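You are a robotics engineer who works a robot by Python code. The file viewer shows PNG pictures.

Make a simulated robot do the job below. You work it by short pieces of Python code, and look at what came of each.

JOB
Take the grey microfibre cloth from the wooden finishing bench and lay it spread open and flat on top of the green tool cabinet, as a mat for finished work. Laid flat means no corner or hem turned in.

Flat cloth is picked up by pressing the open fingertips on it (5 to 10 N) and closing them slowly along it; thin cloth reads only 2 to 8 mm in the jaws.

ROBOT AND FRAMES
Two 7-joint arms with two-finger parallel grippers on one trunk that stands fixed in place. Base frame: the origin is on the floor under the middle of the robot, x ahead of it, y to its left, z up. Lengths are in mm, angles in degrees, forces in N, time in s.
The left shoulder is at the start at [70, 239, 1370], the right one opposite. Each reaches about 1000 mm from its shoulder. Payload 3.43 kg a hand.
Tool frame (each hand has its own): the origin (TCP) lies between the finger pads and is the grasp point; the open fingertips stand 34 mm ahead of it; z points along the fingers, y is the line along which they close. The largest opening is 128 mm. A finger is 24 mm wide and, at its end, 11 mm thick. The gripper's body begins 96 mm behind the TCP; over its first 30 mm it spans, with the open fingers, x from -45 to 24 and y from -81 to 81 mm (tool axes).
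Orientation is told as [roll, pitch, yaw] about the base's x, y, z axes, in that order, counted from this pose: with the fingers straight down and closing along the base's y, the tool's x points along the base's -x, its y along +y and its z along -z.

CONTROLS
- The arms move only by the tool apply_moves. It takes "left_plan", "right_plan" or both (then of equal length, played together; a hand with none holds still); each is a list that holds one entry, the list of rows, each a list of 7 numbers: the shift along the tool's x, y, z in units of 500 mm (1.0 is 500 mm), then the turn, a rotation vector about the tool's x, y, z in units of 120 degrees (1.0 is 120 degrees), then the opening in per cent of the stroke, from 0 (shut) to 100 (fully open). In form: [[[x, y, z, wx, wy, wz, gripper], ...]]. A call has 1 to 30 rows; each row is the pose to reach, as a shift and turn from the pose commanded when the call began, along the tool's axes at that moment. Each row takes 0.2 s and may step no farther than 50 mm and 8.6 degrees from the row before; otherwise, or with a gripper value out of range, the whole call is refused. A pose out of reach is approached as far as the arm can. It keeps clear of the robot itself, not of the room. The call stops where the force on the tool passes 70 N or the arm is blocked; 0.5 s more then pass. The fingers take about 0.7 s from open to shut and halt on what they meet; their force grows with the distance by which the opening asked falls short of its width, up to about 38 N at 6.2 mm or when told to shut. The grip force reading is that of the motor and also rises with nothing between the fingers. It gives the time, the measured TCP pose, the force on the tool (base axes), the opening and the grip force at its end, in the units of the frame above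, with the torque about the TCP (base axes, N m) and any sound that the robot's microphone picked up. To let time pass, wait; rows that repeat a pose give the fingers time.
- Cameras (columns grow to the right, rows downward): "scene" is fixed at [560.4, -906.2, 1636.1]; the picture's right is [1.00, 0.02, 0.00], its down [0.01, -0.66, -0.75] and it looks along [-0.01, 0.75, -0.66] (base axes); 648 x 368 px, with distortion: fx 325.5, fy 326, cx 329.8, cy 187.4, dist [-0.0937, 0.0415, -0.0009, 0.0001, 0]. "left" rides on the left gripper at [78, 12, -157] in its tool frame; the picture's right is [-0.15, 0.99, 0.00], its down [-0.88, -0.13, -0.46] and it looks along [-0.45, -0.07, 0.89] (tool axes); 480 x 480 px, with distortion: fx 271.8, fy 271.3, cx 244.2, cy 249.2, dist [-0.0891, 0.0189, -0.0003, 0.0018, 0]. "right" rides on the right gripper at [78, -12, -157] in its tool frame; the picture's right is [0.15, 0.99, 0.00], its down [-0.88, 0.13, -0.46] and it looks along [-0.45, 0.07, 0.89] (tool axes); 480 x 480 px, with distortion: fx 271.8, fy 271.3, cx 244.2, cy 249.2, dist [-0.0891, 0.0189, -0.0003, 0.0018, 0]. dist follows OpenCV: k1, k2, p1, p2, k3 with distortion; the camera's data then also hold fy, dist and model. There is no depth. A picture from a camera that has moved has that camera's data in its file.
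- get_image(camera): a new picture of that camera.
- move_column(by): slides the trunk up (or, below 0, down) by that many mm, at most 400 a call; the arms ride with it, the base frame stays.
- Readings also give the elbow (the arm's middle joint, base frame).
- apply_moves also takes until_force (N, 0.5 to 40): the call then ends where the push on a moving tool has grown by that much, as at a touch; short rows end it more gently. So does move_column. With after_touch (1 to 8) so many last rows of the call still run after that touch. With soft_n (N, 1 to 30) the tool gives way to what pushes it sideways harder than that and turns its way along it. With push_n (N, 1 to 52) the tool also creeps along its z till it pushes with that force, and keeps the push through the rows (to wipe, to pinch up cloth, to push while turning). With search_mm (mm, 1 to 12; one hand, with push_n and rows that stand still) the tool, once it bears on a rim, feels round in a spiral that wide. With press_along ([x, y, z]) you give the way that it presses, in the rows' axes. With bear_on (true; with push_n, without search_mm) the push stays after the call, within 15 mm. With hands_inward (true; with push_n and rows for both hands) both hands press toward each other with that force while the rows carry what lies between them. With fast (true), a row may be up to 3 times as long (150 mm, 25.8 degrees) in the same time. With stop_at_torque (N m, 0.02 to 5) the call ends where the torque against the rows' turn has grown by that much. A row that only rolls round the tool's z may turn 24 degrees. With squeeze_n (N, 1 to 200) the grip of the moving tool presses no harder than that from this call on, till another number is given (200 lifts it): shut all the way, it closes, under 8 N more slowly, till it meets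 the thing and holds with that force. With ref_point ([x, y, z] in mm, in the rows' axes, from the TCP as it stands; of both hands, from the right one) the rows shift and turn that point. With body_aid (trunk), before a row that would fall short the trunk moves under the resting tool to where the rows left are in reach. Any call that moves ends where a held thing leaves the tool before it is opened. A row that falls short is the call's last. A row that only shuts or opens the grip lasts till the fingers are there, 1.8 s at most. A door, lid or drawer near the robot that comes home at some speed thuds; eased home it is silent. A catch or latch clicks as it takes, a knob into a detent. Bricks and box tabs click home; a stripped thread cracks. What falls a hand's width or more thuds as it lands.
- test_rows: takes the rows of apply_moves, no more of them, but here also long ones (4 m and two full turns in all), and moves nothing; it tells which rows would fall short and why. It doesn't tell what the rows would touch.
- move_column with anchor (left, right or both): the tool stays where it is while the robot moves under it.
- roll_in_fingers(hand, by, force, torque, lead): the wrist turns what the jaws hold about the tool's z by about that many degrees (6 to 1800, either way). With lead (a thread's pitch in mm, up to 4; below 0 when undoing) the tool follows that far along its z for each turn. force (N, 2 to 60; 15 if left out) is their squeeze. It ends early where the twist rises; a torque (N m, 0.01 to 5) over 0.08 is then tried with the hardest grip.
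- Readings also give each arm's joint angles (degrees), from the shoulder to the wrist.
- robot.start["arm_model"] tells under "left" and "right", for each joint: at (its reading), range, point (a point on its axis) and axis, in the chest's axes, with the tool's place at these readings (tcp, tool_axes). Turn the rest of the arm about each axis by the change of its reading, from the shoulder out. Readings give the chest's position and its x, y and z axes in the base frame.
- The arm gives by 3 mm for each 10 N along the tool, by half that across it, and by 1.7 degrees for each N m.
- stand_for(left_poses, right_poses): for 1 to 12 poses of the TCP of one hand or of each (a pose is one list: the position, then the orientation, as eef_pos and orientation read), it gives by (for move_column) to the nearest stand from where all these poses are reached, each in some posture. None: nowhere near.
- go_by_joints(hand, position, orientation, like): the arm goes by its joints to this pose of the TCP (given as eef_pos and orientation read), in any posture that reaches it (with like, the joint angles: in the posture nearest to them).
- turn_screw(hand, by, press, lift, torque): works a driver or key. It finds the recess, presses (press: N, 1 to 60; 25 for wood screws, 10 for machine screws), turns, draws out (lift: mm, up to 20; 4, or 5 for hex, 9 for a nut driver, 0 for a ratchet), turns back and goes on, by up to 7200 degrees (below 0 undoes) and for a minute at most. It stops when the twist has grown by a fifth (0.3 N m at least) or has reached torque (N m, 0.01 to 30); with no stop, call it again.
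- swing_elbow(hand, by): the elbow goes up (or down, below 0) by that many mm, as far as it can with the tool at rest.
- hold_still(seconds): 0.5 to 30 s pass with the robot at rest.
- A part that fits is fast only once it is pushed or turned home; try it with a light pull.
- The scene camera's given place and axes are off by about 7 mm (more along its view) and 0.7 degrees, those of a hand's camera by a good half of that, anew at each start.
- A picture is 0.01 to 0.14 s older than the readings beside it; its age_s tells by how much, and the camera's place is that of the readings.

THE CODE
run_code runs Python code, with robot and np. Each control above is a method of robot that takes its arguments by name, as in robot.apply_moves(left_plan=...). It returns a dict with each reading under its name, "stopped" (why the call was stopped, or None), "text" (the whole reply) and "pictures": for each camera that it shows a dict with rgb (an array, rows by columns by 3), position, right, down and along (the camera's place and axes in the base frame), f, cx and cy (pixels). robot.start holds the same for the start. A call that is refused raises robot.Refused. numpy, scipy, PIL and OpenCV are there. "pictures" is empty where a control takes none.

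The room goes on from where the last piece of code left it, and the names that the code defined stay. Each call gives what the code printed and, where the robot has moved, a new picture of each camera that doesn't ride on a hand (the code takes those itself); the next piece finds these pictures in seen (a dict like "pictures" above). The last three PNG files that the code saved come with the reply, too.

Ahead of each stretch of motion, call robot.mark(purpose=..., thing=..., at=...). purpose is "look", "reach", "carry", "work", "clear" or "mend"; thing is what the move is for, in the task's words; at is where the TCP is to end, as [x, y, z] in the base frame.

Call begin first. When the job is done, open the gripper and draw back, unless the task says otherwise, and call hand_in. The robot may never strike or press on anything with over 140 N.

Request:
begin()

```text
The code runs in /workdir/runs/start0.
time: 0.0
left_eef_pos: [560.1, 173.3, 1219.5]
left_orientation: [0.0, 0.0, 0.0]
left_ft_force: [0.3, 0.0, -0.2]
left_moment: [-0.03, -0.02, -0.02]
left_grip_width: 127.7
left_grip_force: 0.1
left_joint angles: [93.1, 38.2, -80.0, 110.1, -83.7, 100.2, -107.3]
left_elbow: [426.3, 478.0, 1394.5]
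right_eef_pos: [417.0, -145.5, 1295.2]
right_orientation: [0.0, 0.1, 0.0]
right_ft_force: [-0.6, 0.7, -0.1]
right_moment: [0.04, 0.01, -0.02]
right_grip_width: 127.8
right_grip_force: 0.1
right_joint angles: [119.6, 38.8, -95.1, 130.4, -63.8, 85.8, -90.5]
right_elbow: [378.6, -482.9, 1541.6]
trunk travel left (down, up): [-850.0, 90.0]
chest position: [5.3, -0.2, 1369.0]
chest axes: [[1.0, 0.0, -0.004], [0.0, 1.0, 0.0], [0.004, 0.0, 1.0]]
at 0 s; pictures: scene
```

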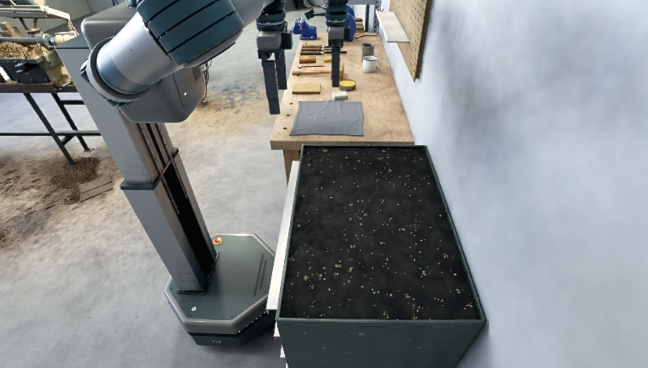

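```python
from PIL import Image
import cv2
print(robot.start.keys())
P={}
for c in ['scene','left','right']:
    r=robot.get_image(camera=c)
    p=r['pictures'][c]; P[c]=p
    print(c,{k:v for k,v in p.items() if k!='rgb'})
    im=Image.fromarray(p['rgb'])
    im=im.resize((im.width*2,im.height*2),Image.LANCZOS); im.save(f'{c}0.png')
print(robot.start['arm_model'])
```

```text
dict_keys(['stopped', 'text', 'time', 'left_eef_pos', 'left_orientation', 'left_ft_force', 'left_moment', 'left_grip_width', 'left_grip_force', 'left_joint angles', 'left_elbow', 'right_eef_pos', 'right_orientation', 'right_ft_force', 'right_moment', 'right_grip_width', 'right_grip_force', 'right_joint angles', 'right_elbow', 'trunk travel left (down, up)', 'chest position', 'chest axes', 'pictures', 'arm_model'])
scene {'position': array([ 560.4, -906.2, 1636.1]), 'right': array([0.9998, 0.019 , 0.    ]), 'down': array([ 0.0125, -0.6592, -0.7519]), 'along': array([-0.0143,  0.7517, -0.6593]), 'f': 325.5, 'cx': 329.8, 'cy': 187.4, 'fy': 326.0, 'dist': array([-0.0937,  0.0415, -0.0009,  0.0001,  0.    ]), 'model': 'radial', 'age_s': 0.092}
left {'position': array([ 482.9,  184.8, 1377.4]), 'right': array([0.1455, 0.9893, 0.0011]), 'down': array([ 0.8811, -0.1301,  0.4547]), 'along': array([ 0.45  , -0.0651, -0.8906]), 'f': 271.8, 'cx': 244.2, 'cy': 249.2, 'fy': 271.3, 'dist': array([-0.0891,  0.0189, -0.0003,  0.0018,  0.    ]), 'model': 'radial', 'age_s': 0.1}
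right {'position': array([ 340.7, -157.9, 1451.4]), 'right': array([-1.473e-01,  9.890e-01, -6.000e-04]), 'down': array([0.8808, 0.1315, 0.4549]), 'along': array([ 0.45  ,  0.0665, -0.8906]), 'f': 271.8, 'cx': 244.2, 'cy': 249.2, 'fy': 271.3, 'dist': array([-0.0891,  0.0189, -0.0003,  0.0018,  0.    ]), 'model': 'radial', 'age_s': 0.105}
{'left': {'at': [93.08, 38.19, -80.0, 110.08, -83.73, 100.25, -107.31], 'range': [[-66.0, 170.0], [-23.0, 147.0], [-147.0, 147.0], [2.0, 144.0], [-164.0, 164.0], [-115.0, 115.0], [-172.0, 172.0]], 'point': [[64.5, 163.2, 0.6], [64.5, 239.4, 0.6], [165.3, 318.8, 6.5], [420.2, 479.0, 26.9], [482.4, 388.1, 50.1], [549.2, 173.1, 91.3], [549.6, 173.1, 36.3]], 'axis': [[0.0, -1.0, 0.0], [-0.0578, 0.0, 0.9983], [-0.7847, -0.6182, -0.0455], [0.1641, -0.1365, -0.9769], [-0.2921, 0.9393, -0.1803], [0.9545, 0.2981, 0.0069], [-0.0073, 0.0003, 1.0]], 'slides': [False, False, False, False, False, False, False], 'tcp': [551.0, 173.0, -144.7], 'tool_axes': [[-1.0, -0.0007, -0.0073], [-0.0007, 1.0, -0.0003], [0.0073, -0.0003, -1.0]]}, 'right': {'at': [119.65, 38.85, -95.12, 130.35, -63.77, 85.81, -90.51], 'range': [[-66.0, 170.0], [-23.0, 147.0], [-147.0, 147.0], [2.0, 144.0], [-164.0, 164.0], [-115.0, 115.0], [-172.0, 172.0]], 'point': [[64.5, -163.4, 0.6], [64.5, -239.5, 0.6], [151.3, -320.1, 50.5], [372.9, -482.9, 174.4], [403.1, -374.7, 181.2], [405.3, -146.4, 164.5], [405.7, -146.4, 109.5]], 'axis': [[0.0, -1.0, 0.0], [0.4982, 0.0, -0.8671], [0.6753, -0.6273, 0.3879], [-0.4476, 0.0694, 0.8915], [0.0094, 0.9973, -0.0729], [-0.9999, 0.0089, -0.007], [0.007, 0.0, -1.0]], 'slides': [False, False, False, False, False, False, False], 'tcp': [406.9, -146.4, -71.5], 'tool_axes': [[-1.0, 0.0001, -0.007], [0.0001, 1.0, 0.0], [0.007, 0.0, -1.0]]}}
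at 0 s; pictures: scene0.png, left0.png, right0.png
```

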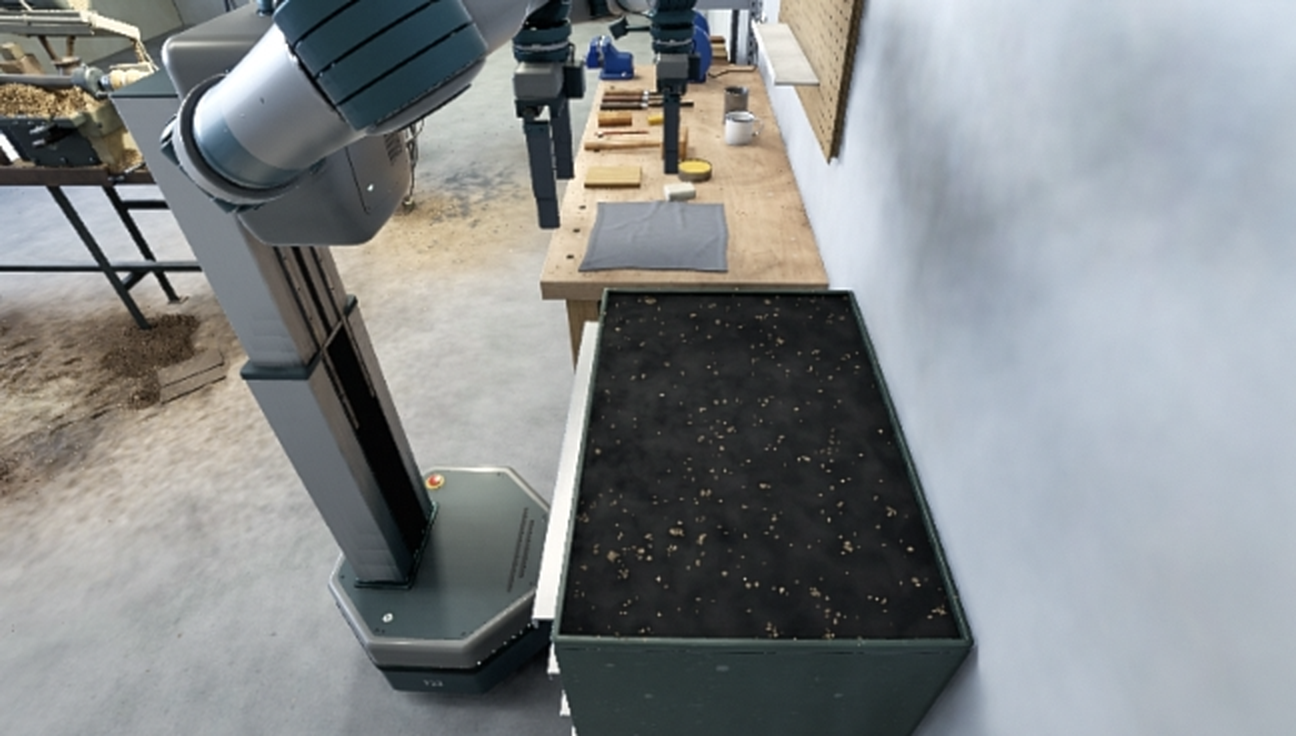

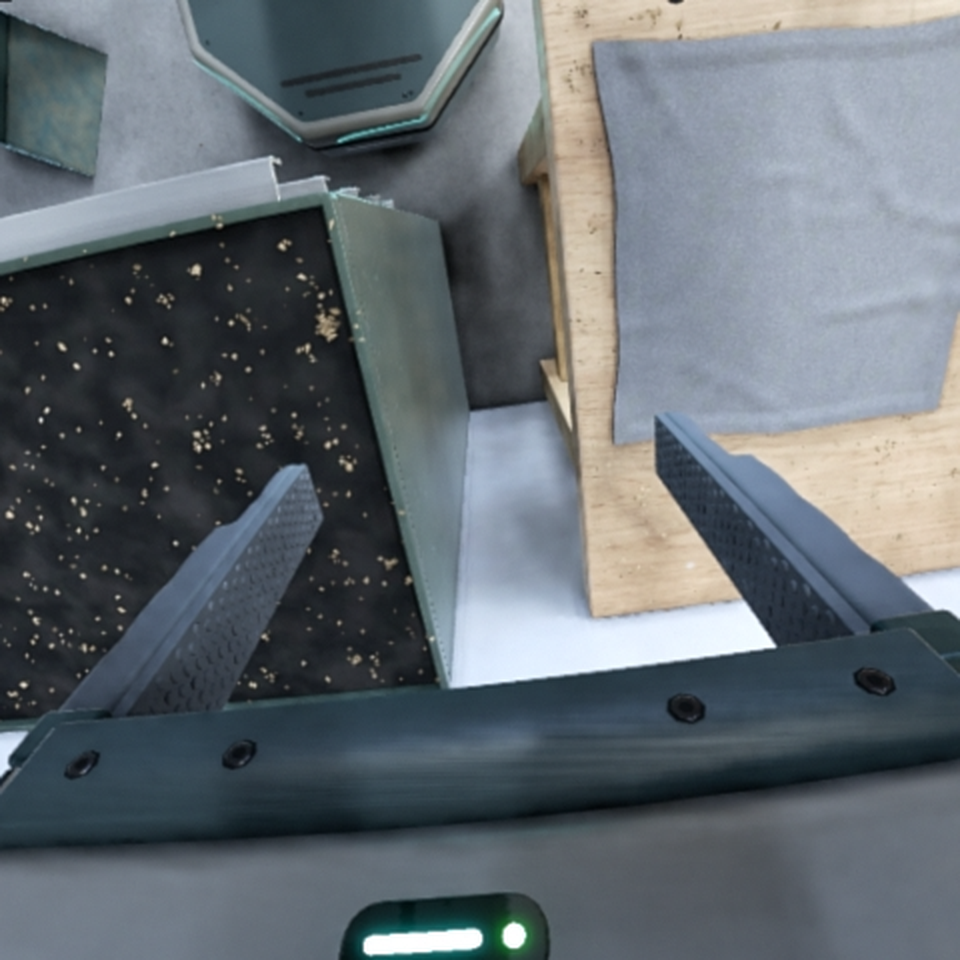

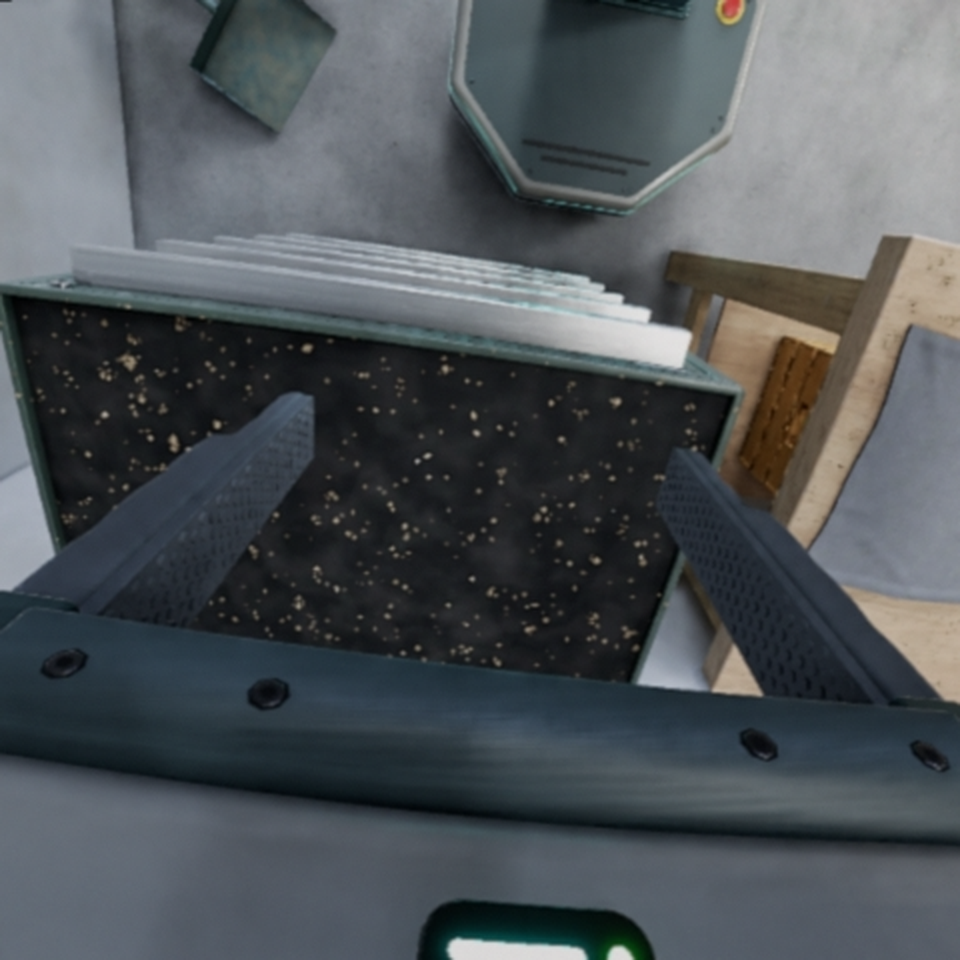

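```python
def ray(p,u,v):
    K=np.array([[p['f'],0,p['cx']],[0,p['fy'],p['cy']],[0,0,1]])
    xy=cv2.undistortPointsIter(np.array([[[u,v]]],float),K,np.array(p['dist']),None,None,(3,100,1e-9))[0,0]
    d=xy[0]*np.array(p['right'])+xy[1]*np.array(p['down'])+np.array(p['along'])
    return np.array(p['position'],float),d/np.linalg.norm(d)
def onz(p,u,v,z):
    o,d=ray(p,u,v); return o+d*(z-o[2])/d[2]
def tri(*obs):
    A=np.zeros((3,3));b=np.zeros(3);R=[]
    for p,u,v in obs:
        o,d=ray(p,u,v);M=np.eye(3)-np.outer(d,d);A+=M;b+=M@o;R.append((o,M))
    x=np.linalg.solve(A,b)
    return x.round(1),[round(float(np.linalg.norm(M@(x-o))),1) for o,M in R]
def proj(p,X):
    X=np.atleast_2d(np.array(X,float))-p['position']
    c=np.stack([X@p['right'],X@p['down'],X@p['along']],1)
    K=np.array([[p['f'],0,p['cx']],[0,p['fy'],p['cy']],[0,0,1]])
    return cv2.projectPoints(c,np.zeros(3),np.zeros(3),K,np.array(p['dist']))[0][:,0]
def crop(p,box,s,name):
    im=Image.fromarray(p['rgb']).crop(box); im=im.resize((im.width*s,im.height*s),Image.BICUBIC); im.save(name)
crop(P['scene'],(260,60,440,170),7,'c1.png')
crop(P['left'],(250,0,480,330),4,'c2.png')
crop(P['right'],(320,100,480,360),5,'c3.png')
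```

```text
at 0 s; pictures: c1.png, c2.png, c3.png
```

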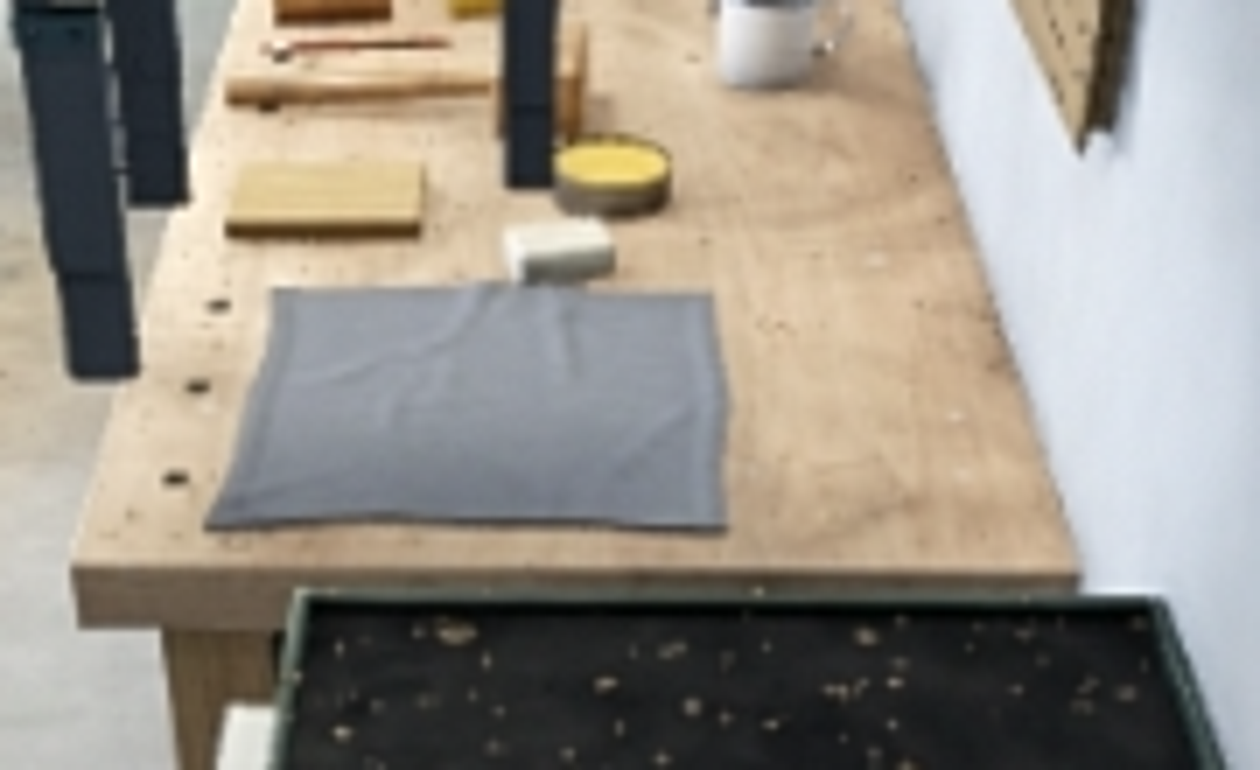

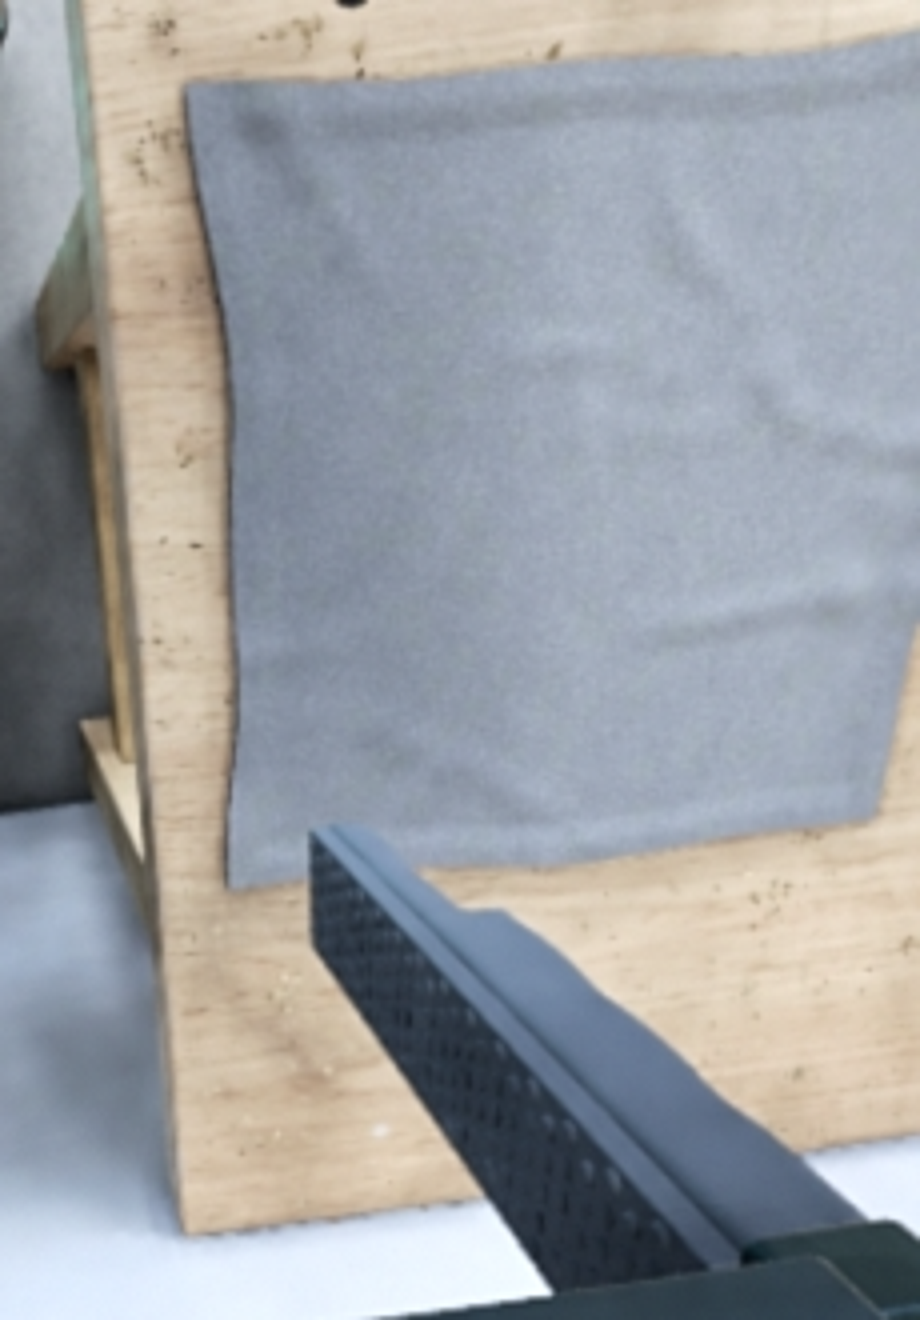

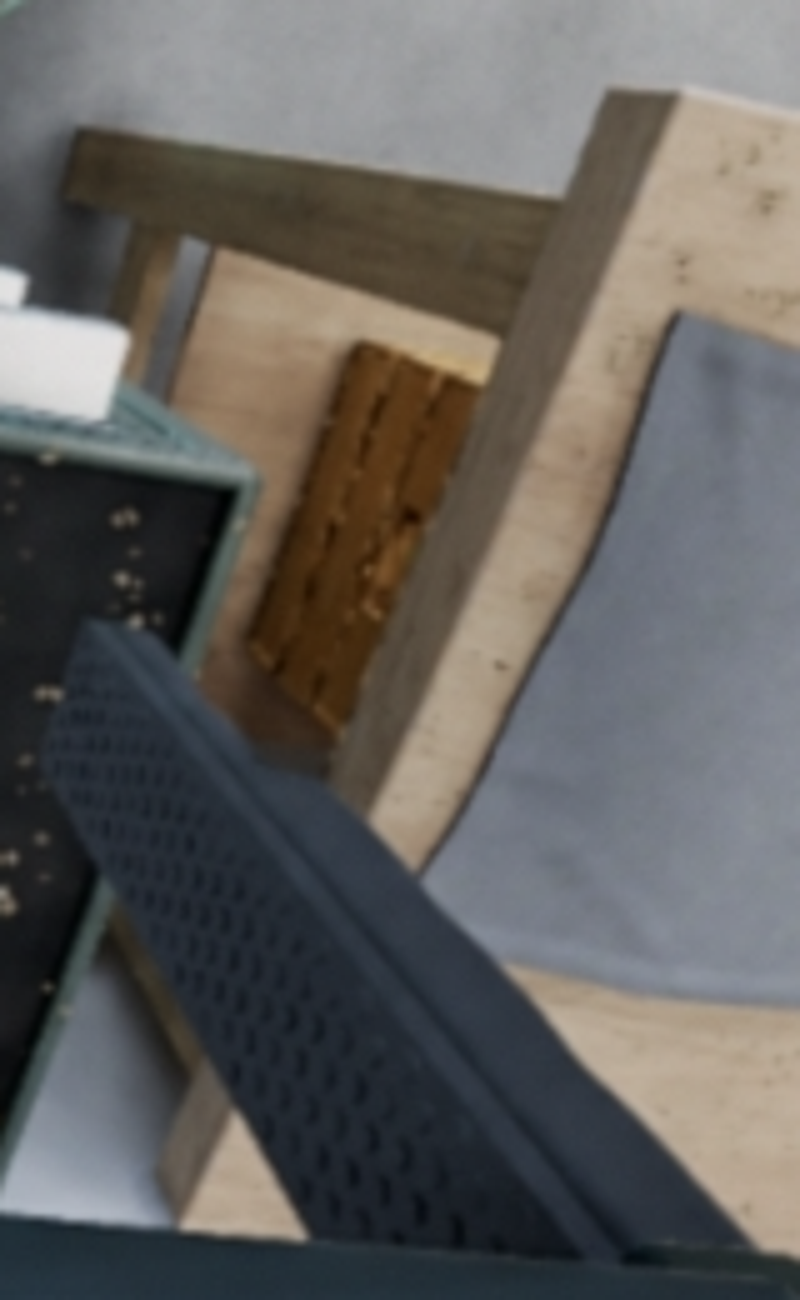

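```python
S,L,R=P['scene'],P['left'],P['right']
s=lambda x,y:(S,260+x/7-.5,60+y/7-.5)
l=lambda x,y:(L,250+x/4-.5,y/4-.5)
r=lambda x,y:(R,320+x/5-.5,100+y/5-.5)
h=lambda p,x,y:(p,x/2-.5,y/2-.5)
print('cloth near-right',tri(s(205,527),l(186,85),r(678,312)),tri(l(186,85),r(678,312)))
print('cloth far-right',tri(s(727,530),l(229,889)))
print('cloth far-left',tri(s(712,294),l(877,821)))
print('bench corner near',tri(s(72,566),r(683,92)))
print('bench corner far',tri(s(1082,574),l(186,1234)))
print('cab near-left',tri(s(296,591),h(L,331,193),r(258,470)),tri(h(L,331,193),r(258,470)))
print('cab far-left',tri(s(1165,597),h(L,447,688)))
print('cab near-right',tri(h(S,553,641),h(R,0,286)))
for z in (880,900,920):
    print(z,[onz(*s(*q),z).round() for q in [(205,527),(727,530),(712,294),(273,289),(520,283),(615,272),(225,238),(420,236)]])
for z in (940,960,980,1000):
    print(z,[onz(*h(S,*q),z).round() for q in [(553,641),(973,644),(853,291),(604,289)]])
```

```text
cloth near-right (array([361.7, 282.1, 891.4]), [1.3, 5.9, 7.0]) (array([361.8, 280.6, 895.7]), [6.3, 6.3])
cloth far-right (array([682.2, 274.8, 897.3]), [2.5, 2.5])
cloth far-left (array([690.9, 591.3, 896. ]), [2.8, 2.8])
bench corner near (array([277.4, 267.1, 869.9]), [3.0, 3.0])
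bench corner far (array([892.8, 243.4, 890.4]), [2.1, 2.1])
cab near-left (array([439.7,  86.3, 974.7]), [0.4, 5.3, 5.2]) (array([439.8,  86.4, 975.5]), [5.2, 5.2])
cab far-left (array([890.3,  82. , 980.1]), [0.4, 0.4])
cab near-right (array([ 438.1, -581.6,  972.6]), [1.1, 1.1])
880 [array([360., 298., 880.]), array([683., 300., 880.]), array([691., 620., 880.]), array([372., 622., 880.]), array([552., 634., 880.]), array([621., 654., 880.]), array([327., 707., 880.]), array([475., 712., 880.])]
900 [array([365., 266., 900.]), array([679., 268., 900.]), array([688., 580., 900.]), array([377., 582., 900.]), array([552., 594., 900.]), array([620., 613., 900.]), array([333., 664., 900.]), array([477., 669., 900.])]
920 [array([370., 234., 920.]), array([676., 237., 920.]), array([684., 539., 920.]), array([382., 541., 920.]), array([552., 553., 920.]), array([618., 571., 920.]), array([339., 622., 920.]), array([479., 626., 920.])]
940 [array([ 433., -565.,  940.]), array([ 907., -565.,  940.]), array([911., 141., 940.]), array([432., 137., 940.])]
960 [array([ 437., -575.,  960.]), array([ 897., -575.,  960.]), array([901., 111., 960.]), array([436., 107., 960.])]
980 [array([ 441., -585.,  980.]), array([ 887., -584.,  980.]), array([891.,  81., 980.]), array([439.,  77., 980.])]
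1000 [array([ 444., -595., 1000.]), array([ 877., -594., 1000.]), array([ 881.,   51., 1000.]), array([ 443.,   47., 1000.])]
at 0 s; pictures: none, as the robot has not moved
```

```python
from scipy.spatial.transform import Rotation as Rot, Slerp
R0=np.diag([-1.,1,-1])
def RM(o): return Rot.from_euler('xyz',o,degrees=True).as_matrix()@R0
def ORI(M): return Rot.from_matrix(M@R0.T).as_euler('xyz',degrees=True)
def YT(yaw,tilt=0):  # yaw, then fingers leaned toward +x
    return Rot.from_euler('y',-tilt,degrees=True).as_matrix()@RM([0,0,yaw])
st=robot.start
def cur(hand): return np.array(st[hand+'_eef_pos'],float),RM(st[hand+'_orientation'])
def rows(hand,poses,base=None):
    p0,M0=base or cur(hand); out=[]
    for p,M,g in poses:
        d=M0.T@(np.array(p,float)-p0)/500
        w=Rot.from_matrix(M0.T@M).as_rotvec(degrees=True)/120
        out.append([*map(float,d),*map(float,w),float(g)])
    return [out]
def show(r):
    print(r['text'])
for yl,yr in [(-90,90),(90,90),(-90,-90)]:
    Lp=[((410,570,1020),YT(yl),40),((410,570,929),YT(yl),40),((480,560,1150),YT(yl),0),((560,480,1360),YT(yl,10),0),((700,200,1370),YT(yl,20),0),((840,-50,1350),YT(yl,25),0),((700,-50,1170),YT(yl,15),0),((540,-50,1005),YT(yl),0)]
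    Rp=[((p[0],p[1]-272,p[2]),YT(yr,t),g) for (p,_,g),t in zip(Lp,[0,0,0,10,20,25,15,0])]
    print(yl,yr); show(robot.test_rows(left_plan=rows('left',Lp),right_plan=rows('right',Rp)))
```

```text
-90 90
left hand would fall short: row 1, 2, 3, 4, 5, 6, 7, 8 (row 1: joint 7 at its end (1 is at the shoulder); short by 225.0 mm and 44.0 degrees; another posture of the arm reaches the last pose; with body_aid the robot looks for a place from which the rows are in reach)
right hand would fall short: row 1, 2, 3, 4, 5, 6, 7, 8 (row 1: the arm would meet the other arm; short by 22.0 mm and 4.0 degrees; another posture of the arm reaches the last pose; with body_aid the robot looks for a place from which the rows are in reach)
90 90
left hand would fall short: row 6, 7, 8 (row 6: the arm would meet the other arm; short by 71.0 mm and 1.0 degrees; another posture of the arm reaches the last pose; with body_aid the robot looks for a place from which the rows are in reach)
right hand would fall short: row 3, 4, 5, 6, 7, 8 (row 3: joint 2, 7 at its end (1 is at the shoulder); short by 116.0 mm and 1.0 degrees; another posture of the arm reaches the last pose; with body_aid the robot looks for a place from which the rows are in reach)
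-90 -90
left hand would fall short: row 1, 2, 3, 4, 5, 6, 7, 8 (row 1: joint 7 at its end (1 is at the shoulder); short by 225.0 mm and 44.0 degrees; another posture of the arm reaches the last pose; with body_aid the robot looks for a place from which the rows are in reach)
right hand would fall short: row 1, 2, 3, 4, 5 (row 1: the arm would meet the other arm; short by 22.0 mm and 4.0 degrees; another posture of the arm reaches the last pose; with body_aid the robot looks for a place from which the rows are in reach)
at 0 s; pictures: scene
```

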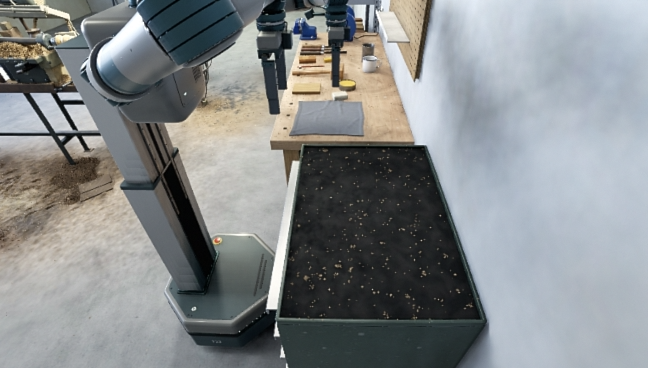

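```python
def short(t): return t.replace('; another posture of the arm reaches the last pose','; AP').replace('; with body_aid the robot looks for a place from which the rows are in reach','').replace(' (1 is at the shoulder)','')
def trial(yl,yr,yc=-50,xf=840,tl=25,zt=1360):
    Lp=[((410,570,1020),YT(yl),40),((410,570,929),YT(yl),40),((500,560,1150),YT(yl),0),((560,480,zt),YT(yl,10),0),((700,200,zt),YT(yl,20),0),((xf,yc,zt-10),YT(yl,tl),0),((700,yc,1170),YT(yl,15),0),((540,yc,1005),YT(yl),0)]
    Rp=[((p[0],p[1]-272,p[2]),YT(yr,t),g) for (p,_,g),t in zip(Lp,[0,0,0,10,20,tl,15,0])]
    print('---',yl,yr,yc,xf,tl); print(short(robot.test_rows(left_plan=rows('left',Lp),right_plan=rows('right',Rp))['text']))
for a in [(90,-90),(45,-45),(0,0),(70,-70)]:
    trial(*a); trial(*a,yc=20,xf=820,tl=30)
```

```text
--- 90 -90 -50 840 25
every row is in reach
--- 90 -90 20 820 30
every row is in reach
--- 45 -45 -50 840 25
every row is in reach
--- 45 -45 20 820 30
every row is in reach
--- 0 0 -50 840 25
every row is in reach
--- 0 0 20 820 30
every row is in reach
--- 70 -70 -50 840 25
every row is in reach
--- 70 -70 20 820 30
every row is in reach
at 0 s; pictures: scene
```

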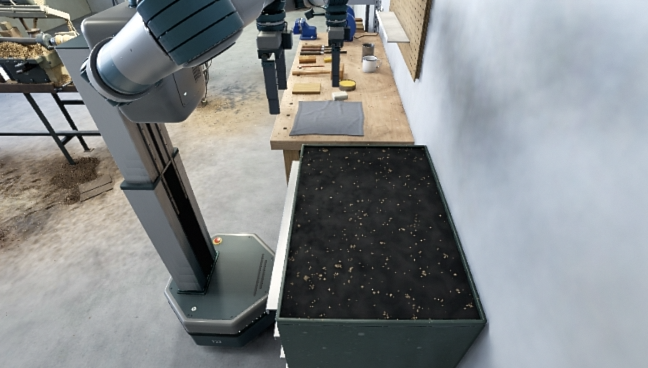

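```python
def ease(n,k=1.0):
    t=np.arange(1,n+1)/n
    return (1-k)*t+k*(0.5-0.5*np.cos(np.pi*t))
def bez(pts,t):
    pts=[np.array(p,float) for p in pts]
    while len(pts)>1: pts=[a*(1-t)+b*t for a,b in zip(pts[:-1],pts[1:])]
    return pts[0]
def path(hand,ctrl,M1,g0,g1,n,k=0.7,base=None):
    p0,M0=base or cur(hand)
    sl=Slerp([0,1],Rot.from_matrix([M0,M1]))
    return [(bez([p0]+list(ctrl),t),sl(min(t,1)).as_matrix(),g0+(g1-g0)*t) for t in ease(n,k)]
def steps(ps,hand):
    p0,M0=cur(hand); q=[(p0,M0,0)]+ps
    return max(np.linalg.norm(a[0]-b[0]) for a,b in zip(q[:-1],q[1:])).round(1), round(max(np.degrees(Rot.from_matrix(a[1].T@b[1]).magnitude()) for a,b in zip(q[:-1],q[1:])),1)
G=50/128*100
Lp=path('left',[(430,570,1200),(412,572,1010)],YT(90),100,G,20)
Rp=path('right',[(405,280,1250),(402,298,1010)],YT(-90),100,G,20)
print(steps(Lp,'left'),steps(Rp,'right'))
t=robot.test_rows(left_plan=rows('left',Lp),right_plan=rows('right',Rp))['text']; print(t)
trial(90,-90,yc=-100,xf=840,tl=28)
def snap(tag,cams=('left','right'),s=2):
    out={}
    for c in cams:
        p=robot.get_image(camera=c)['pictures'][c]; out[c]=p
        im=Image.fromarray(p['rgb']); im.resize((im.width*s,im.height*s),Image.LANCZOS).save(f'{c}_{tag}.png')
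    return out
if 'every row is in reach' in t:
    robot.mark(purpose='reach',thing='grey microfibre cloth',at=[412,572,1010])
    st=robot.apply_moves(left_plan=rows('left',Lp),right_plan=rows('right',Rp)); show(st)
    P1=snap('1')
```

```text
(np.float64(39.0), np.float64(6.3)) (np.float64(41.1), np.float64(6.3))
every row is in reach
--- 90 -90 -100 840 28
every row is in reach
time: 5.8
left_eef_pos: [413.4, 572.2, 1010.5]
left_orientation: [-0.1, 0.1, 89.8]
left_ft_force: [0.7, -0.1, 0.5]
left_moment: [0.02, 0.01, 0.02]
left_grip_width: 49.7
left_grip_force: 0.1
left_joint angles: [71.7, 89.7, -91.4, 112.3, -98.0, 71.5, -66.4]
left_elbow: [102.2, 669.4, 1356.8]
right_eef_pos: [400.1, 298.0, 1010.5]
right_orientation: [0.0, -0.2, -90.3]
right_ft_force: [-0.4, 0.1, -0.5]
right_moment: [0.0, 0.01, 0.02]
right_grip_width: 49.7
right_grip_force: 0.1
right_joint angles: [74.6, -23.1, -95.0, 78.3, -104.3, 88.3, 12.5]
right_elbow: [438.2, -41.7, 1267.1]
left joints allow a turn about the tool's z of: [100.0, -230.0]
right joints allow a turn about the tool's z of: [130.0, -180.0]
trunk travel left (down, up): [-850.0, 90.0]
chest position: [3.8, 3.8, 1369.5]
chest axes: [[1.0, 0.0, -0.0029], [0.0, 1.0, -0.0033], [0.0029, 0.0033, 1.0]]
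at 6 s; pictures: scene, left_1.png, right_1.png
```

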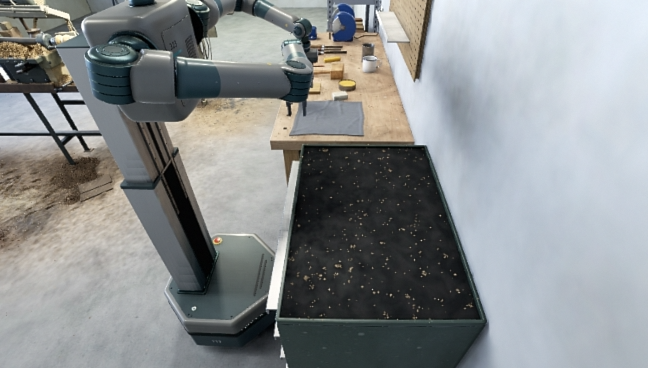

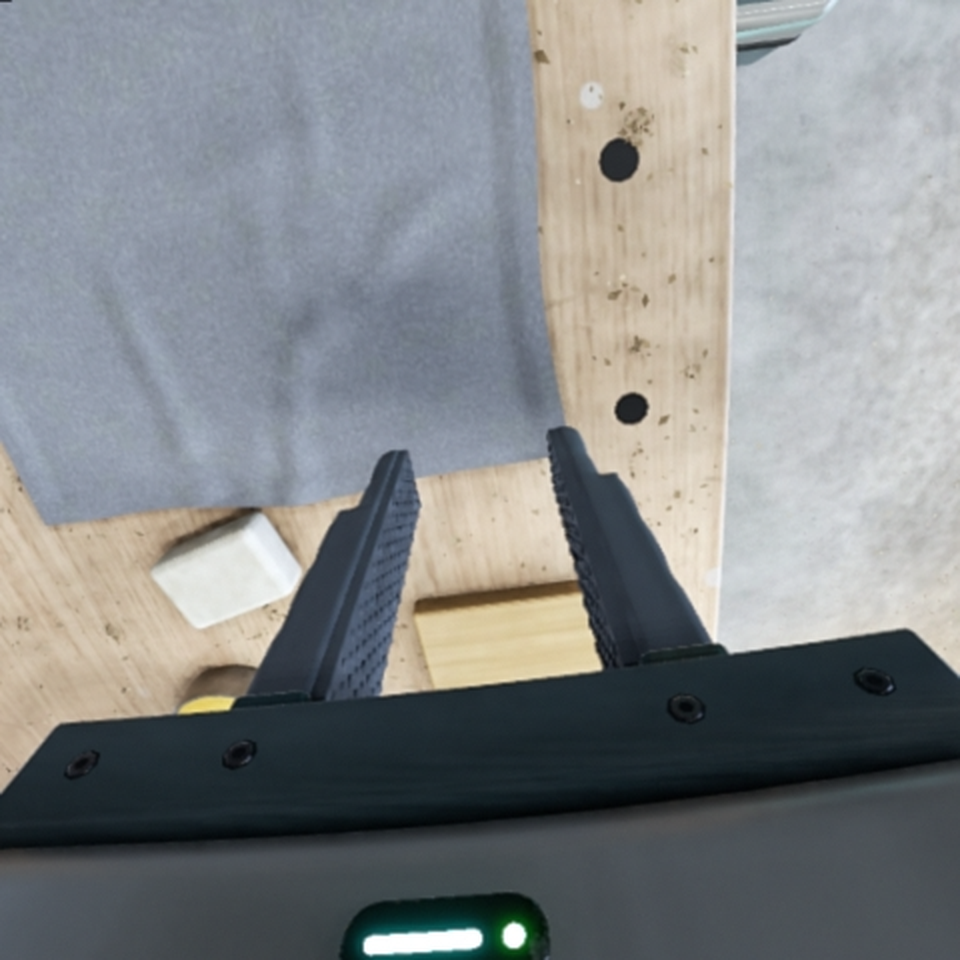

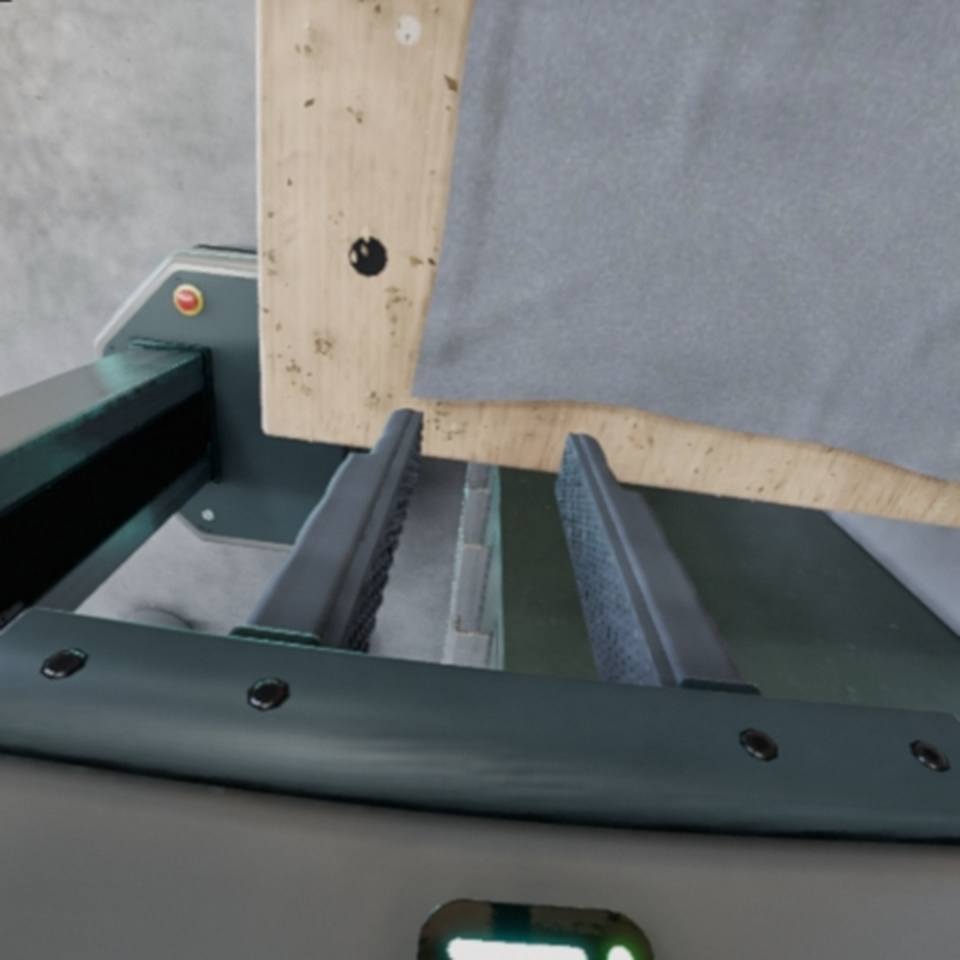

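```python
L1,R1=P1['left'],P1['right']
print('spot',tri(h(L1,592,95),h(R1,407,30)),'fleck',tri(h(L1,541,56),h(R1,451,83)))
print('corner nr',tri(h(R1,412,400),l(186,85)),tri(h(R1,412,400),r(678,312)))
print('corner fl',tri(h(L1,46,525),l(877,821)))
print('bench corner',tri(h(R1,263,432),r(683,92)))
for z in (890,896,902):
    print(z,'L',[onz(*h(L1,*q),z).round()[:2].tolist() for q in [(528,0),(540,250),(555,370),(565,425),(548,458),(420,478),(300,505),(46,525)]])
    print(z,'R',[onz(*h(R1,*q),z).round()[:2].tolist() for q in [(474,0),(445,220),(428,320),(412,400),(500,401),(600,403),(830,445),(959,478)]])
print('wax',[onz(*h(L1,*q),915).round() for q in [(152,572),(258,510),(302,573),(200,628)]])
```

```text
spot (array([346.6, 447.1, 890.1]), [2.1, 2.1]) fleck (array([367. , 430.2, 891.9]), [2.0, 2.0])
corner nr (array([360.4, 282.3, 870.9]), [1.4, 1.4]) (array([358.8, 288.3, 890.4]), [2.3, 2.3])
corner fl (array([703.2, 610.3, 881.8]), [4.3, 4.3])
bench corner (array([277.1, 256.1, 882.9]), [1.1, 1.1])
890 L [[372.0, 409.0], [378.0, 507.0], [377.0, 565.0], [375.0, 595.0], [386.0, 613.0], [458.0, 615.0], [531.0, 621.0], [699.0, 611.0]]
890 R [[371.0, 461.0], [369.0, 376.0], [365.0, 330.0], [361.0, 288.0], [407.0, 294.0], [459.0, 300.0], [594.0, 297.0], [684.0, 289.0]]
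896 L [[372.0, 411.0], [379.0, 507.0], [377.0, 564.0], [375.0, 593.0], [386.0, 611.0], [457.0, 612.0], [528.0, 618.0], [693.0, 608.0]]
896 R [[371.0, 459.0], [369.0, 376.0], [366.0, 331.0], [362.0, 290.0], [406.0, 296.0], [458.0, 302.0], [589.0, 298.0], [677.0, 291.0]]
902 L [[373.0, 413.0], [379.0, 506.0], [378.0, 562.0], [376.0, 591.0], [386.0, 608.0], [455.0, 609.0], [525.0, 616.0], [686.0, 606.0]]
902 R [[371.0, 458.0], [370.0, 376.0], [366.0, 332.0], [362.0, 292.0], [406.0, 297.0], [456.0, 304.0], [585.0, 300.0], [671.0, 293.0]]
wax [array([621., 639., 915.]), array([543., 609., 915.]), array([532., 652., 915.]), array([609., 683., 915.])]
at 6 s; pictures: none, as the robot has not moved
```

```python
robot.mark(purpose='reach',thing='grey microfibre cloth',at=[416,593,924])
Lp=path('left',[(416,593,985),(416,593,936)],YT(90),G,G,5)
Rp=path('right',[(403,313,985),(403,313,936)],YT(-90),G,G,5)
st=robot.apply_moves(left_plan=rows('left',Lp),right_plan=rows('right',Rp))
print(st['left_eef_pos'],st['right_eef_pos'],st['left_ft_force'],st['right_ft_force'],st['stopped'])
dn=[[[0,0,d/500,0,0,0,G] for d in np.arange(3,22,3)]]
st=robot.apply_moves(left_plan=dn,right_plan=dn,until_force=3); show(st)
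P2=snap('2')
```

```text
[413.5, 584.3, 988.3] [401.4, 300.2, 1002.5] [1.0, 0.1, 0.1] [0.6, 0.2, 0.4] None
time: 8.8
left_eef_pos: [413.1, 584.6, 967.3]
left_orientation: [0.2, 0.0, 90.1]
left_ft_force: [0.4, 0.0, 0.4]
left_moment: [0.0, 0.0, 0.03]
left_grip_width: 49.7
left_grip_force: 0.0
left_joint angles: [68.1, 87.7, -93.8, 107.8, -99.5, 65.9, -67.7]
left_elbow: [114.8, 666.1, 1349.7]
right_eef_pos: [402.8, 297.8, 981.0]
right_orientation: [-0.1, 0.0, -90.2]
right_ft_force: [-0.3, -0.1, 0.0]
right_moment: [0.0, 0.01, -0.02]
right_grip_width: 49.7
right_grip_force: 0.0
right_joint angles: [65.9, -22.9, -90.5, 75.9, -113.8, 93.1, 8.4]
right_elbow: [422.1, -47.4, 1213.4]
left joints allow a turn about the tool's z of: [100.0, -240.0]
right joints allow a turn about the tool's z of: [30.0, -180.0]
trunk travel left (down, up): [-850.0, 90.0]
chest position: [3.9, 3.9, 1369.2]
chest axes: [[1.0, 0.0, -0.003], [0.0, 1.0, -0.0033], [0.003, 0.0033, 1.0]]
at 9 s; pictures: scene, left_2.png, right_2.png
```

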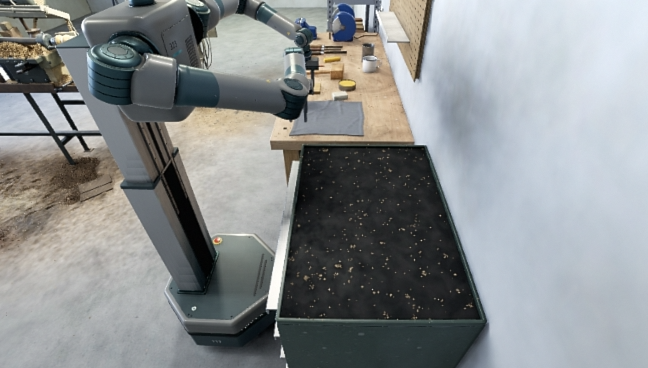

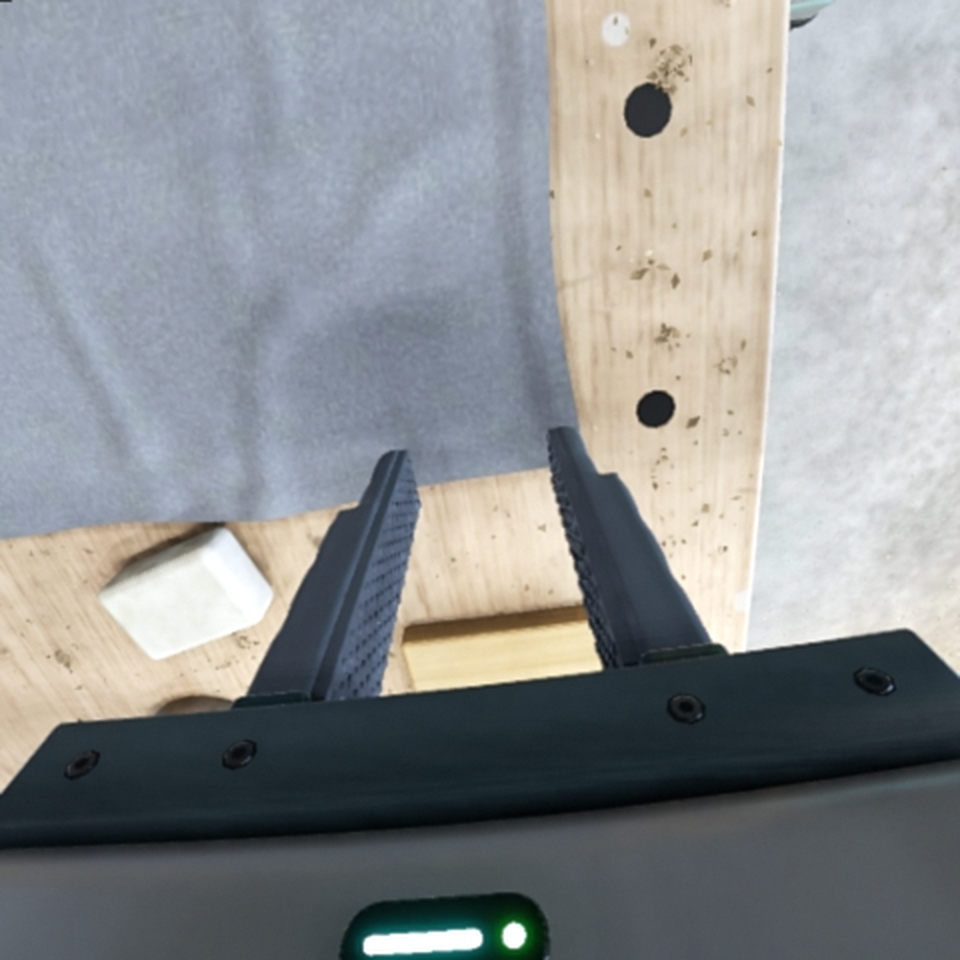

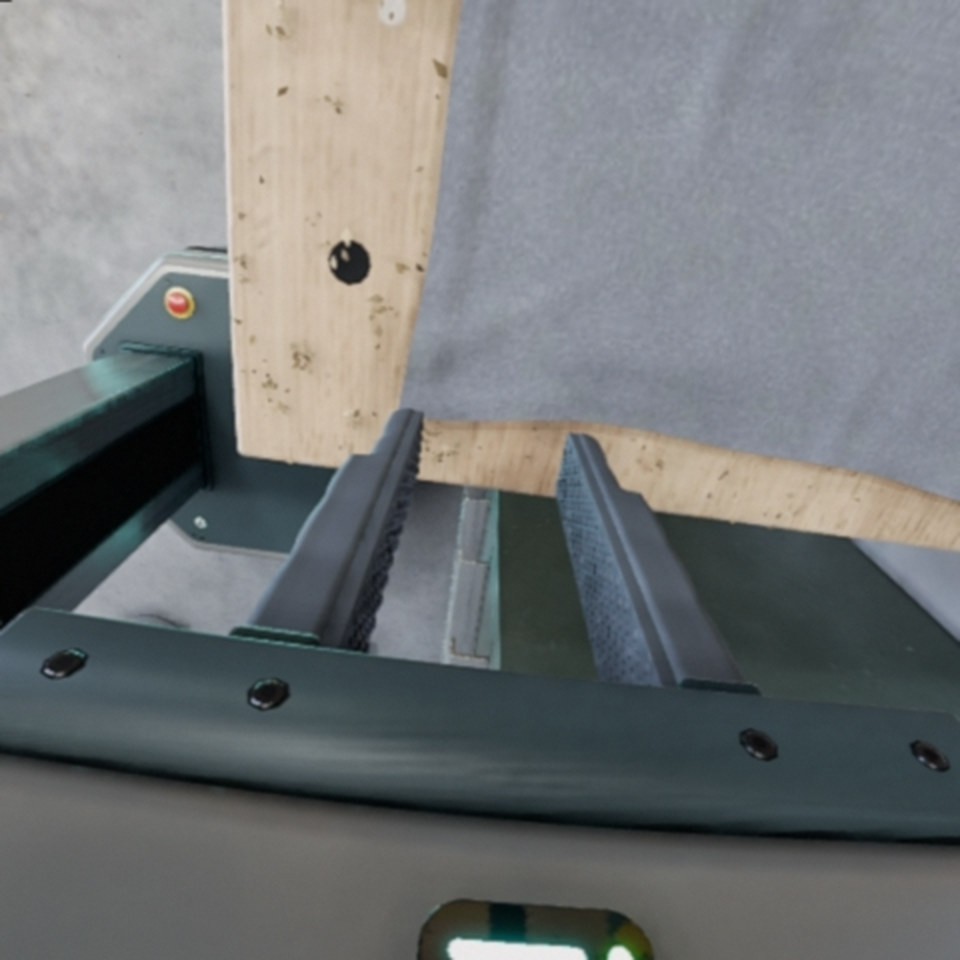

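```python
Lp=path('left',[(416,593,950),(416,593,924)],YT(90),G,G,5)
Rp=path('right',[(403,313,960),(403,313,924)],YT(-90),G,G,5)
print(robot.test_rows(left_plan=rows('left',Lp),right_plan=rows('right',Rp))['text'])
print(robot.test_rows(right_plan=rows('right',Rp))['text'])
for y in (305,313):
  for x in (403,410):
    print(x,y,robot.test_rows(right_plan=rows('right',[((x,y,924),YT(-90),G)]))['text'])
print(robot.stand_for(left_poses=[[416,593,924,0,0,90]],right_poses=[[403,313,924,0,0,-90]])['text'])
L2,R2=P2['left'],P2['right']
print('spot',tri(h(L2,616,29),h(R2,392,10),h(L1,592,95),h(R1,407,30)))
print([onz(*h(L2,*q),891).round()[:2].tolist() for q in [(548,0),(578,425),(548,467),(420,485)]])
print([onz(*h(R2,*q),891).round()[:2].tolist() for q in [(462,0),(402,408),(425,421),(560,421)]])
```

```text
right hand would fall short: row 2, 3, 4, 5 (row 2: joint 2 at its end (1 is at the shoulder); short by 9.0 mm and 0.0 degrees; no clear posture reaches the last pose from here; it does with the tool turned by [11.0, 11.0, 0.0] degrees about the base axes; with body_aid the robot looks for a place from which the rows are in reach)
right hand would fall short: row 2, 3, 4, 5 (row 2: joint 2 at its end (1 is at the shoulder); short by 9.0 mm and 0.0 degrees; no clear posture reaches the last pose from here; it does with the tool turned by [11.0, 11.0, 0.0] degrees about the base axes; with body_aid the robot looks for a place from which the rows are in reach)
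403 305 right hand would fall short: row 1 (row 1: joint 2 at its end (1 is at the shoulder); short by 36.0 mm and 0.0 degrees; no clear posture reaches the last pose from here; it does with the tool turned by [11.0, 11.0, 0.0] degrees about the base axes; with body_aid the robot looks for a place from which the rows are in reach)
410 305 right hand would fall short: row 1 (row 1: joint 2 at its end (1 is at the shoulder); short by 36.0 mm and 0.0 degrees; no clear posture reaches the last pose from here; it does with the tool turned by [11.0, 11.0, 0.0] degrees about the base axes; with body_aid the robot looks for a place from which the rows are in reach)
403 313 right hand would fall short: row 1 (row 1: joint 2 at its end (1 is at the shoulder); short by 49.0 mm and 0.0 degrees; no clear posture reaches the last pose from here; it does with the tool turned by [11.0, 11.0, 0.0] degrees about the base axes; with body_aid the robot looks for a place from which the rows are in reach)
410 313 right hand would fall short: row 1 (row 1: joint 2 at its end (1 is at the shoulder); short by 49.0 mm and 0.0 degrees; no clear posture reaches the last pose from here; it does with the tool turned by [11.0, 11.0, 0.0] degrees about the base axes; with body_aid the robot looks for a place from which the rows are in reach)
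by: None
spot (array([346.2, 447.1, 889.1]), [0.8, 1.4, 2.4, 1.9])
[[370.0, 436.0], [373.0, 593.0], [388.0, 611.0], [449.0, 612.0]]
[[370.0, 453.0], [362.0, 294.0], [373.0, 289.0], [437.0, 299.0]]
at 9 s; pictures: scene
```

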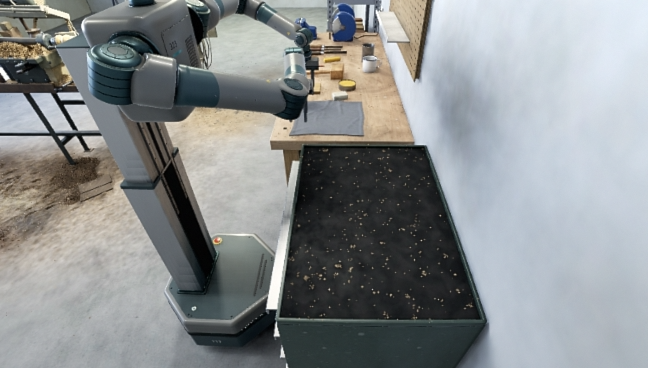

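```python
def YTL(yaw,tilt=0,lean=0): # lean: fingers toward +y
    return Rot.from_euler('x',lean,degrees=True).as_matrix()@YT(yaw,tilt)
def tip2tcp(tip,M): return np.array(tip,float)-34*M[:,2]
print(YTL(-90,0,5)[:,2])
for lean in (3,4,5,6,7,8):
    M=YTL(-90,0,lean)
    Rp=path('right',[tip2tcp((403,316,915),M),tip2tcp((403,316,886),M)],M,G,G,6)
    print(lean,short(robot.test_rows(right_plan=rows('right',Rp))['text']))
```

```text
[ 0.          0.08715574 -0.9961947 ]
3 right hand would fall short: row 2, 3, 4, 5, 6 (row 2: joint 2 at its end; short by 9.0 mm and 0.0 degrees; no clear posture reaches the last pose from here; it does with the tool turned by [11.0, 11.0, 1.0] degrees about the base axes)
4 right hand would fall short: row 3, 4, 5 (row 3: joint 2 at its end; short by 16.0 mm and 1.0 degrees; the last pose is in reach with the trunk moved by -50.0 mm)
5 right hand would fall short: row 3 (row 3: the arm would meet the robot's body; short by 5.0 mm and 0.0 degrees; AP)
6 every row is in reach
7 every row is in reach
8 every row is in reach
at 9 s; pictures: scene
```

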